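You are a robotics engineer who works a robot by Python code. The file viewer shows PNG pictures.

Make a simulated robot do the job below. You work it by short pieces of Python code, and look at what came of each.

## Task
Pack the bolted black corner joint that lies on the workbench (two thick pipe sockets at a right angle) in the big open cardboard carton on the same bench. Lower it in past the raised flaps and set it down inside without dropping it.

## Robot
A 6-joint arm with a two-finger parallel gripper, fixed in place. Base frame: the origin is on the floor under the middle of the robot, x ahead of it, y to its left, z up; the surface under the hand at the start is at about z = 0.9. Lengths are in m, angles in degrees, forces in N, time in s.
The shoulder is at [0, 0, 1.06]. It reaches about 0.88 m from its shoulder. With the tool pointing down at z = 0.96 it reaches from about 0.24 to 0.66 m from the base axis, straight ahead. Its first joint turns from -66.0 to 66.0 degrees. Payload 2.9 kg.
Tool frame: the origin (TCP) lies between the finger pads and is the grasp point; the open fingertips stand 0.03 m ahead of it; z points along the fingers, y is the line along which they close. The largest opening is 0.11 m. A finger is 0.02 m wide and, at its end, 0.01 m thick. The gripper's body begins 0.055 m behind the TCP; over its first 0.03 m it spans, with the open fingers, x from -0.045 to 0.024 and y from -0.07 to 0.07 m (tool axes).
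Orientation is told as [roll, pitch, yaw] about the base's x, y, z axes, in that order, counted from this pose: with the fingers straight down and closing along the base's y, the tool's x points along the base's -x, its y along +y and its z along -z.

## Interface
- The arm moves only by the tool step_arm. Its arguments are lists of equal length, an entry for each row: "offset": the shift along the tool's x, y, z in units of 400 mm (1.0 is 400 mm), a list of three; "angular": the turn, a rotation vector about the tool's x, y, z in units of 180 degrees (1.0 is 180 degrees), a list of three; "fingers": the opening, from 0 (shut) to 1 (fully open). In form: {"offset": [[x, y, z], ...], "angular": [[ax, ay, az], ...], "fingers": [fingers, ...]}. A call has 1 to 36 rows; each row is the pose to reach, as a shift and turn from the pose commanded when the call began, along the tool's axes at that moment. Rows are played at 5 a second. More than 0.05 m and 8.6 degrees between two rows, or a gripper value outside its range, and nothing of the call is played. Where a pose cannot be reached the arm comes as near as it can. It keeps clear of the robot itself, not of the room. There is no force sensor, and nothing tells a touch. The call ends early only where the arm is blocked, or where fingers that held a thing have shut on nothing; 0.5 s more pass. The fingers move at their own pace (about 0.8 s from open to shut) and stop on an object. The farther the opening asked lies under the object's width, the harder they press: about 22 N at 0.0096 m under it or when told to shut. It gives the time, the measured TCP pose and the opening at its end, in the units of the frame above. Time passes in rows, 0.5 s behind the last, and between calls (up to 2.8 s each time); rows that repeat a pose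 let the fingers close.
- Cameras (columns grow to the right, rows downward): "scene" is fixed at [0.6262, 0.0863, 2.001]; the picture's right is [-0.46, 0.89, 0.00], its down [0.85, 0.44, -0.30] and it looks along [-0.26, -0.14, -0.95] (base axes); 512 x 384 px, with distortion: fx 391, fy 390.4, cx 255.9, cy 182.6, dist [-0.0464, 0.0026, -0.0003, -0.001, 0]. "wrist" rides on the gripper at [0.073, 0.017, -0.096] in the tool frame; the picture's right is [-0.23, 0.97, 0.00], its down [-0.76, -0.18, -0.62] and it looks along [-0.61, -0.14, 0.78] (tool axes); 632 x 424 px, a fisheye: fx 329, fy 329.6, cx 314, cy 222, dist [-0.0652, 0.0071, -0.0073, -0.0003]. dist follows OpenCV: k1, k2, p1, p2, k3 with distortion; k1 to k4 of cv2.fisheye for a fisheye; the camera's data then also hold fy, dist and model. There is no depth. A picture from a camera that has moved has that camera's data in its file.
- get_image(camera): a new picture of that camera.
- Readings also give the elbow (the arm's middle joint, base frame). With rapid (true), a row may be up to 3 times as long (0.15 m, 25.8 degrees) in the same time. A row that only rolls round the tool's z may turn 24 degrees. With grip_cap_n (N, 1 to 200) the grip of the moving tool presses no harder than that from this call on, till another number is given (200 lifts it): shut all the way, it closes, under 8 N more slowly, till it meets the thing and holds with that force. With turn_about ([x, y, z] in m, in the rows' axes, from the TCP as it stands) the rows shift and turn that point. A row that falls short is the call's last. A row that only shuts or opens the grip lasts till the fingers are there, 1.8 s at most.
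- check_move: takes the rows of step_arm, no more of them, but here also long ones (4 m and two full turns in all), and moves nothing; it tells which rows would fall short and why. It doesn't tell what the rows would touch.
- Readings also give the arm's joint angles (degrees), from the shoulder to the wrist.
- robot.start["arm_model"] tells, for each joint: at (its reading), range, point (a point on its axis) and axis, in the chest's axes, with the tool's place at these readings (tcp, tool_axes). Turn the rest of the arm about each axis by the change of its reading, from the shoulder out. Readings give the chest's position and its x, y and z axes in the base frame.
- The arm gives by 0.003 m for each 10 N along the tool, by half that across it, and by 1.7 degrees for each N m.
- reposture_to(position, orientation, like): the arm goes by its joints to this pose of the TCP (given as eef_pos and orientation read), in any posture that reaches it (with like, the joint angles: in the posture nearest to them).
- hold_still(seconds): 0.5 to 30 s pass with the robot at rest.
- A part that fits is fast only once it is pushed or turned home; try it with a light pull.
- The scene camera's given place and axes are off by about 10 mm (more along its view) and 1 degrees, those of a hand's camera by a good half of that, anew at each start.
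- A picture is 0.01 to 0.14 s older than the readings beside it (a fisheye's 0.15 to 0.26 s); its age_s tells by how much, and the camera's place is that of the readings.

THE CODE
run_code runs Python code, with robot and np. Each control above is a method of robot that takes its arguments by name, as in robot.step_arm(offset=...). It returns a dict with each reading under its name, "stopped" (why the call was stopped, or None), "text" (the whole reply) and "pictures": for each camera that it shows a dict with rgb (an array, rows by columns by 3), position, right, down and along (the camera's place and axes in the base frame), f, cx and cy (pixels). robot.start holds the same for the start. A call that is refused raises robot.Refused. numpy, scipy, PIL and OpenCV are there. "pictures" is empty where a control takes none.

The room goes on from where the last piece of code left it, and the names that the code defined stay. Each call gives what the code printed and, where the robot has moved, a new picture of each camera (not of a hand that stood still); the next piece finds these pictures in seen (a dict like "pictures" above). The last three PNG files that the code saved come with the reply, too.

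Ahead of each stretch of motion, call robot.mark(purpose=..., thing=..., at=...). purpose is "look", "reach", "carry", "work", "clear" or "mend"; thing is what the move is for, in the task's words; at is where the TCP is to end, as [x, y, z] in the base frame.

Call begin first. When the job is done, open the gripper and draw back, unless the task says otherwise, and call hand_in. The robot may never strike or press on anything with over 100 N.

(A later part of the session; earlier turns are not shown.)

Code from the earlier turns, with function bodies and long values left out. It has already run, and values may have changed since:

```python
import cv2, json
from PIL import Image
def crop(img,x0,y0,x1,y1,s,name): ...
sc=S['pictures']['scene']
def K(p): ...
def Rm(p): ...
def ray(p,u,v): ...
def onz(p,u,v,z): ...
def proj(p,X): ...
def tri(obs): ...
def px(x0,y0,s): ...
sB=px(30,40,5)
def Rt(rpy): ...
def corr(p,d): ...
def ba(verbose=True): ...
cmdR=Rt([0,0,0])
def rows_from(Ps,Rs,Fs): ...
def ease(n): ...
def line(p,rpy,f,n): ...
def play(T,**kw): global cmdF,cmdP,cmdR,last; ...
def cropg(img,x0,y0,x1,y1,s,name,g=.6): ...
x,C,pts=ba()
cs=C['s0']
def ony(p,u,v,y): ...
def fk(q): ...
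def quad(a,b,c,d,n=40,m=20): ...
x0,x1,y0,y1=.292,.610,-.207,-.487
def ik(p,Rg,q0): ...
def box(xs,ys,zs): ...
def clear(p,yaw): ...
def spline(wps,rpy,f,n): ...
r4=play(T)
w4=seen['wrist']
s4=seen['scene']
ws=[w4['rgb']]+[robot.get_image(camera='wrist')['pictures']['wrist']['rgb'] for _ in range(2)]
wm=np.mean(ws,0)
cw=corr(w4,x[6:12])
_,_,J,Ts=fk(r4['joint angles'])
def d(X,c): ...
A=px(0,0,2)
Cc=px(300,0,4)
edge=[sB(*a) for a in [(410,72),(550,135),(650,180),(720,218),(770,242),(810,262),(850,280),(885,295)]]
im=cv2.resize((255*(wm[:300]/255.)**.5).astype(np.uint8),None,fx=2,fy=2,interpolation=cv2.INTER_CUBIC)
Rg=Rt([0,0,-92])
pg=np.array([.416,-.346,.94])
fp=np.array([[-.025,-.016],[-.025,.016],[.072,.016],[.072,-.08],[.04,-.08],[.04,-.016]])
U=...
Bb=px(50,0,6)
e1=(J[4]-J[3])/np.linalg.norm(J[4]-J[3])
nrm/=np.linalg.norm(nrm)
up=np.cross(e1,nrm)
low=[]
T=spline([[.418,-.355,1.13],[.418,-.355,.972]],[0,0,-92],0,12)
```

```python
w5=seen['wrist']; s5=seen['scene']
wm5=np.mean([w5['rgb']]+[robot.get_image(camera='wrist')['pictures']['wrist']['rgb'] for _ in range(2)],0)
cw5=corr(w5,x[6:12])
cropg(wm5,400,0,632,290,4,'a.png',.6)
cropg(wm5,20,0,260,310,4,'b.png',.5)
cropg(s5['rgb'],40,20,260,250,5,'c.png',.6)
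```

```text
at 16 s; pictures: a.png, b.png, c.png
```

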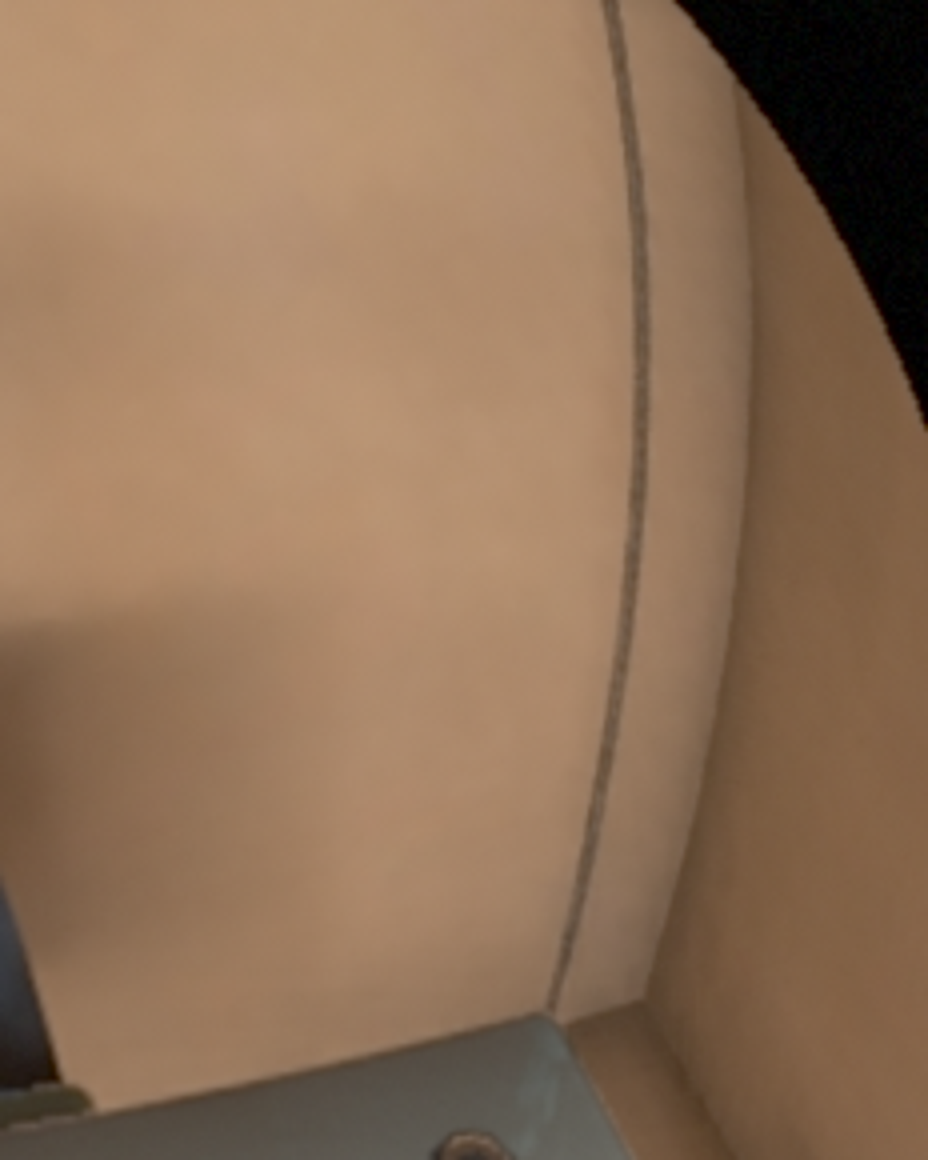

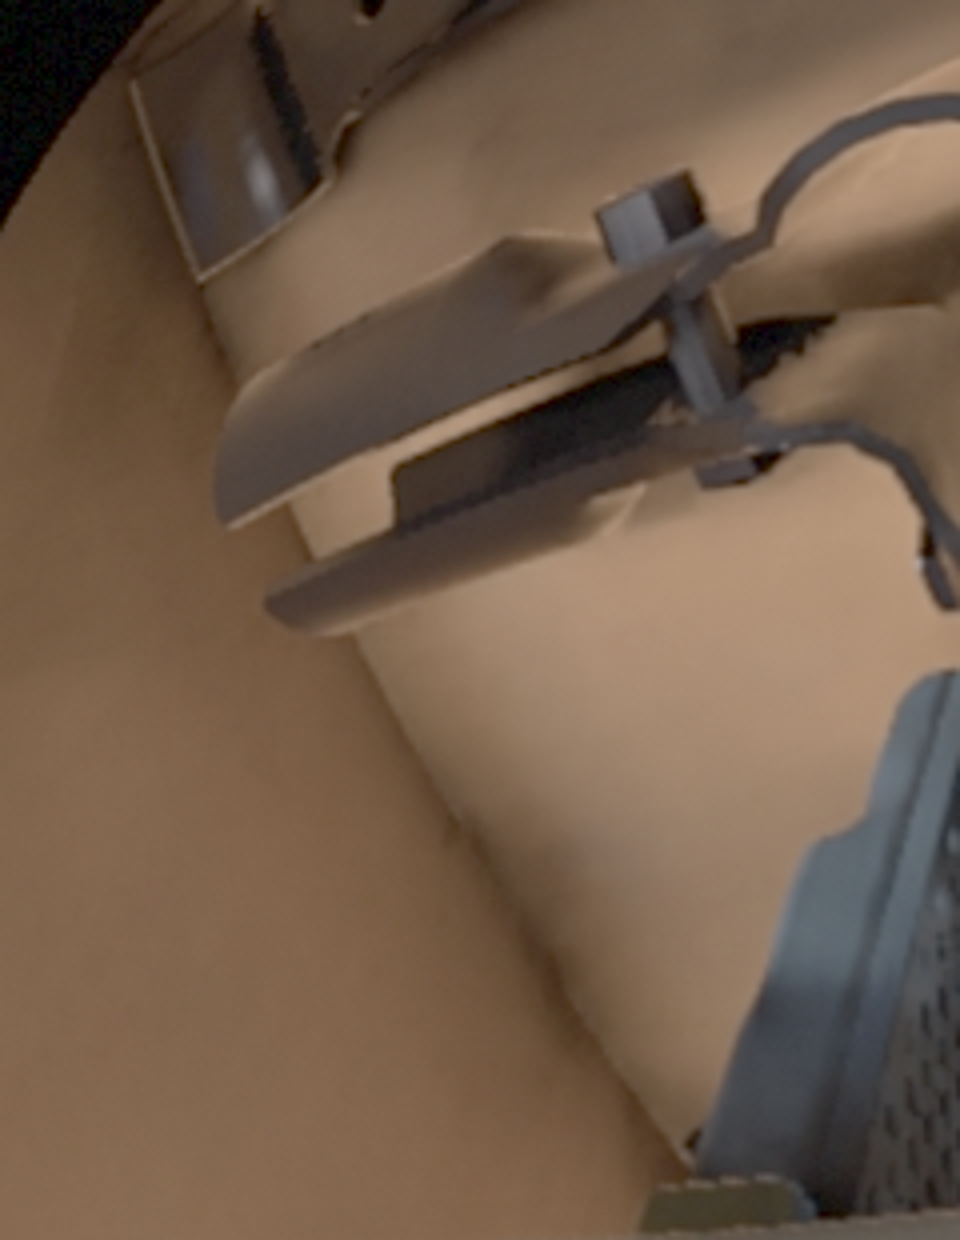

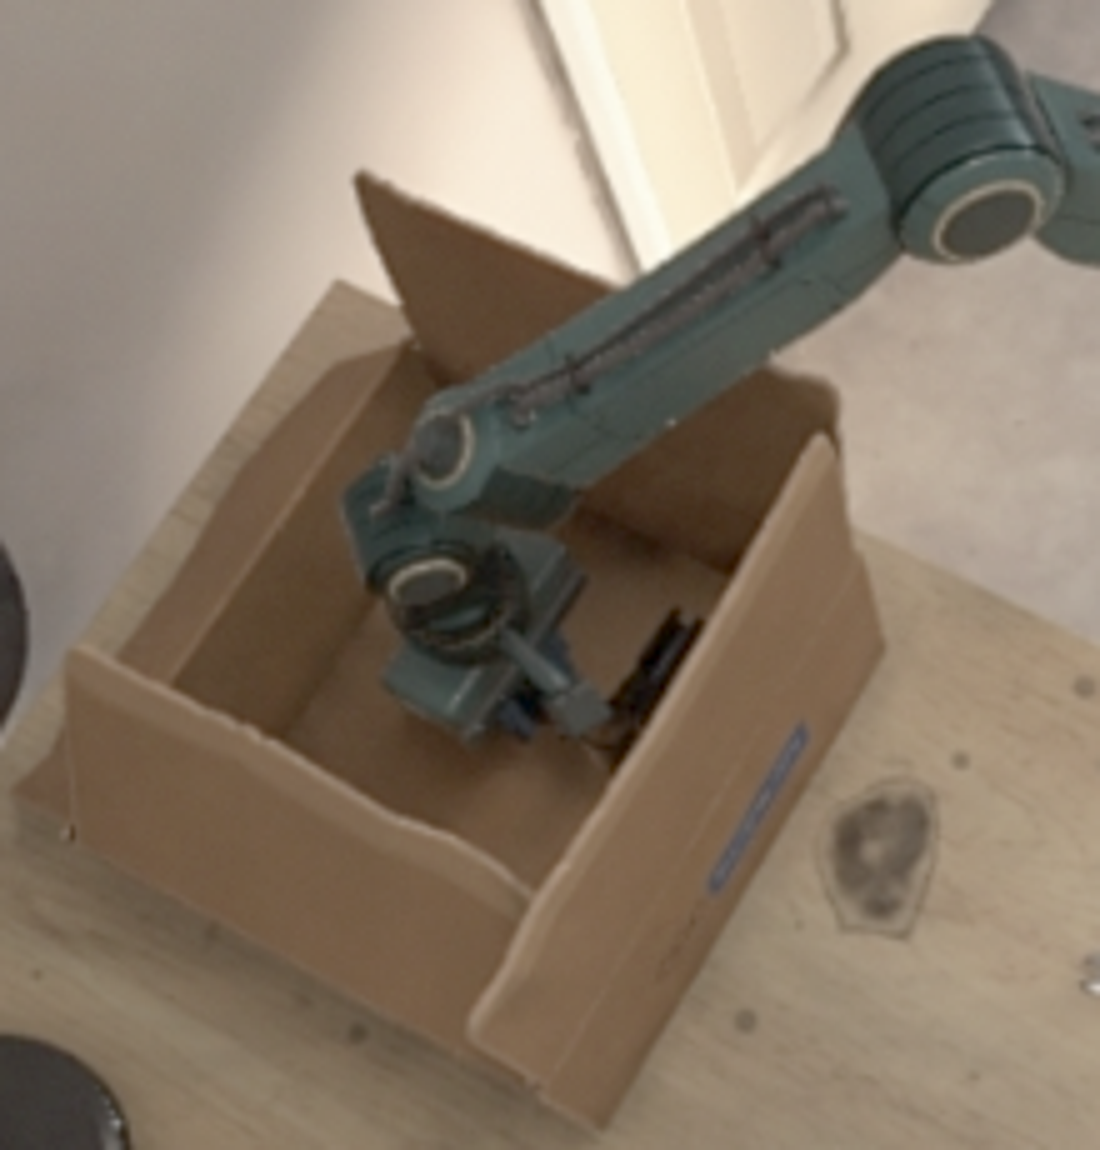

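```python
a5=px(400,0,4); b5=px(20,0,4)
print(tri([(cw,*Cc(688,567)),(cw5,*a5(643,1000))]))
for z in (.9,.903,.906,.909,.912):
    f4=np.mean([onz(cw,*Cc(*a),z)[0] for a in [(688,560),(672,300),(632,10)]]); f5=np.mean([onz(cw5,*a5(*a),z)[0] for a in [(648,980),(730,620),(752,300)]])
    m4=np.mean([onz(cw,*Cc(*a),z)[0] for a in [(615,560),(590,290),(540,20)]]); m5=np.mean([onz(cw5,*a5(*a),z)[0] for a in [(556,1000),(628,620),(642,300)]])
    n4=np.mean([onz(cw,*A(*a),z)[0] for a in [(497,330),(400,75)]]); n5=np.mean([onz(cw5,*b5(*a),z)[0] for a in [(225,360),(355,640),(460,815),(680,1150)]])
    print(z,np.array([f4,f5,m4,m5,n4,n5]),np.array([f4-n4,f5-n5]))
```

```text
(array([ 0.6103, -0.4937,  0.9047]), [0.0007414817042050763, 0.0007414817042049672])
0.9 [0.6144 0.6142 0.5833 0.5838 0.2911 0.2865] [0.3233 0.3277]
0.903 [0.6131 0.611  0.5822 0.5812 0.2922 0.2893] [0.3209 0.3217]
0.906 [0.6118 0.6079 0.5811 0.5785 0.2933 0.2921] [0.3185 0.3158]
0.909 [0.6105 0.6047 0.5801 0.5759 0.2944 0.2949] [0.3161 0.3098]
0.912 [0.6092 0.6015 0.579  0.5733 0.2955 0.2976] [0.3137 0.3038]
at 16 s; pictures: none, as the robot has not moved
```

```python
robot.mark(purpose='carry',thing='bolted black corner joint',at=[.418,-.355,.938])
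r6=play(line([.418,-.355,.938],[0,0,-92],0,5))
```

```text
clock: 17.2
eef_pos: [0.4183, -0.3557, 0.9418]
orientation: [-0.1, 0.0, -92.0]
gripper_width: 0.0315
joint angles: [40.2, 44.5, 0.0, 81.2, 0.1, 54.4, 51.6]
elbow: [0.2107, -0.1812, 1.2982]
joints allow a turn about the tool's z of: [120.0, -220.0]
chest position: [-0.0001, -0.0004, 1.06]
chest axes: [[1.0, 0.0, 0.0001], [0.0, 1.0, -0.0001], [-0.0001, 0.0001, 1.0]]
at 17 s; pictures: scene, wrist
```

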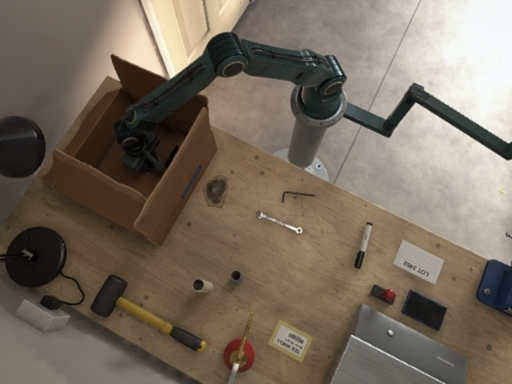

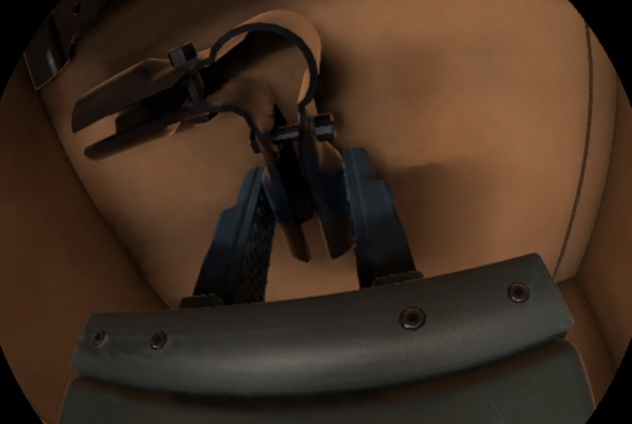

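```python
robot.mark(purpose='clear',thing='bolted black corner joint',at=[.405,-.335,1.255])
p0=np.array([.418,-.355,.9415]); Rg=cmdR.copy()
Ps=[p0]*3; Fs=[.32,.5,.6]
for a in ease(14):
    z=p0[2]+(1.255-p0[2])*a; b=np.clip((z-1.13)/.125,0,1)**2
    Ps.append(np.array([.418-.013*b,-.355+.02*b,z])); Fs.append(.6+.4*float(np.clip((z-1.14)/.11,0,1)))
T=(Ps,[Rg]*len(Ps),Fs)
print(robot.check_move(**rows_from(*T))['text'])
r7=play(T)
```

```text
every row is in reach
clock: 21.0
eef_pos: [0.4043, -0.3343, 1.255]
orientation: [0.2, -0.2, -92.0]
gripper_width: 0.11
joint angles: [39.6, 33.9, 0.0, 41.3, -0.2, 104.5, 52.6]
elbow: [0.1763, -0.1463, 1.3462]
joints allow a turn about the tool's z of: [120.0, -220.0]
chest position: [-0.0, -0.0005, 1.06]
chest axes: [[1.0, 0.0, 0.0], [0.0, 1.0, 0.0], [0.0, 0.0, 1.0]]
at 21 s; pictures: scene, wrist
```

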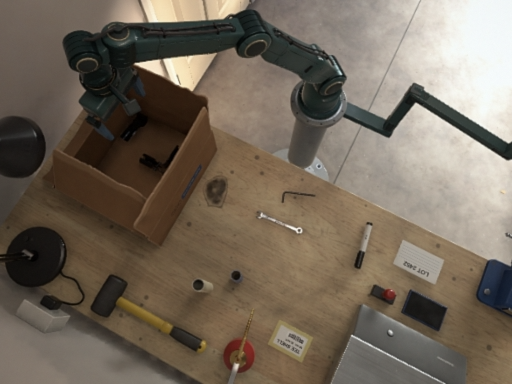

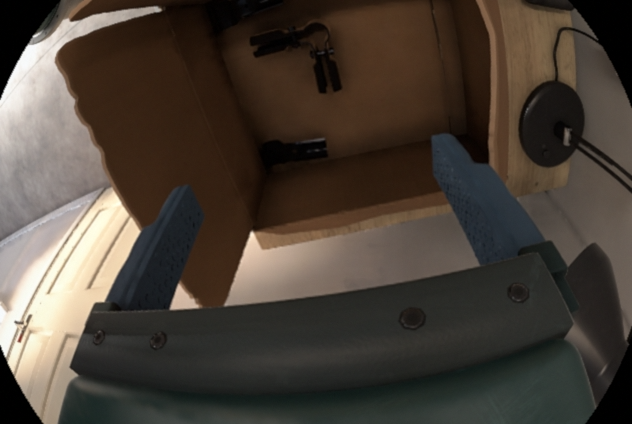

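```python
s7=robot.get_image(camera='scene')['pictures']['scene']['rgb']
a=cv2.GaussianBlur(s7.astype(float),(3,3),0); b=cv2.GaussianBlur(sc['rgb'].astype(float),(3,3),0)
df=np.clip(np.abs(a*np.median(b/(a+1e-3))-b).max(2)*6,0,255).astype(np.uint8)
Image.fromarray(df).resize((1024,768)).save('a.png')
cropg(seen['wrist']['rgb'],180,0,420,190,5,'b.png',.55)
```

```text
at 21 s; pictures: a.png, b.png
```

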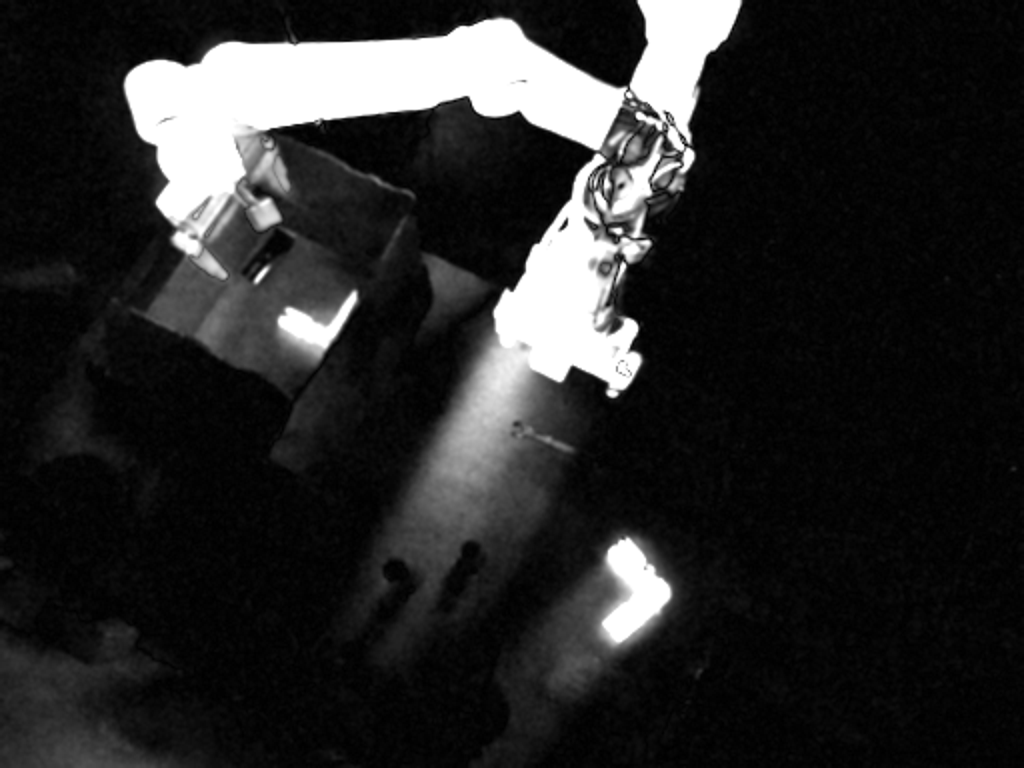

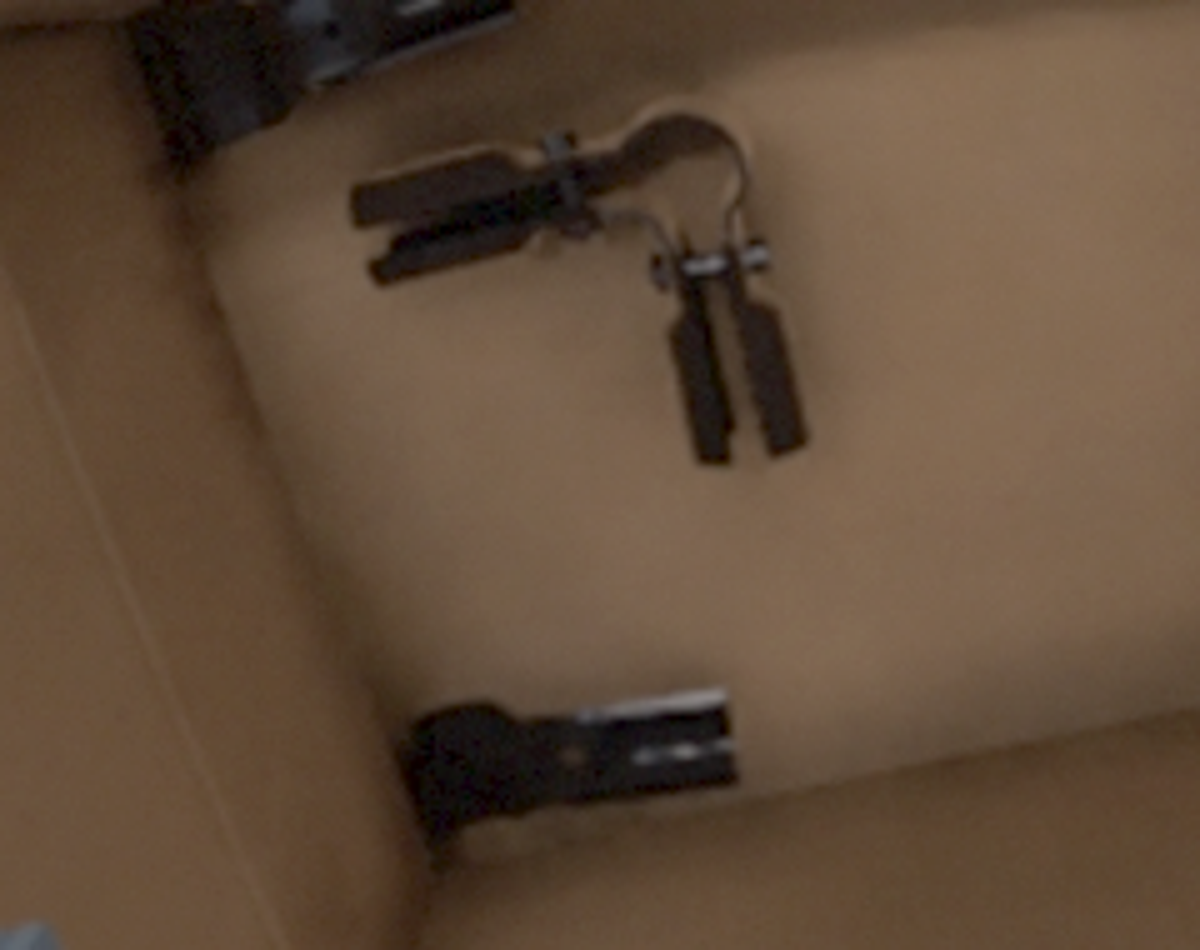

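Request:
hand_in()

```text
Handed in.
```

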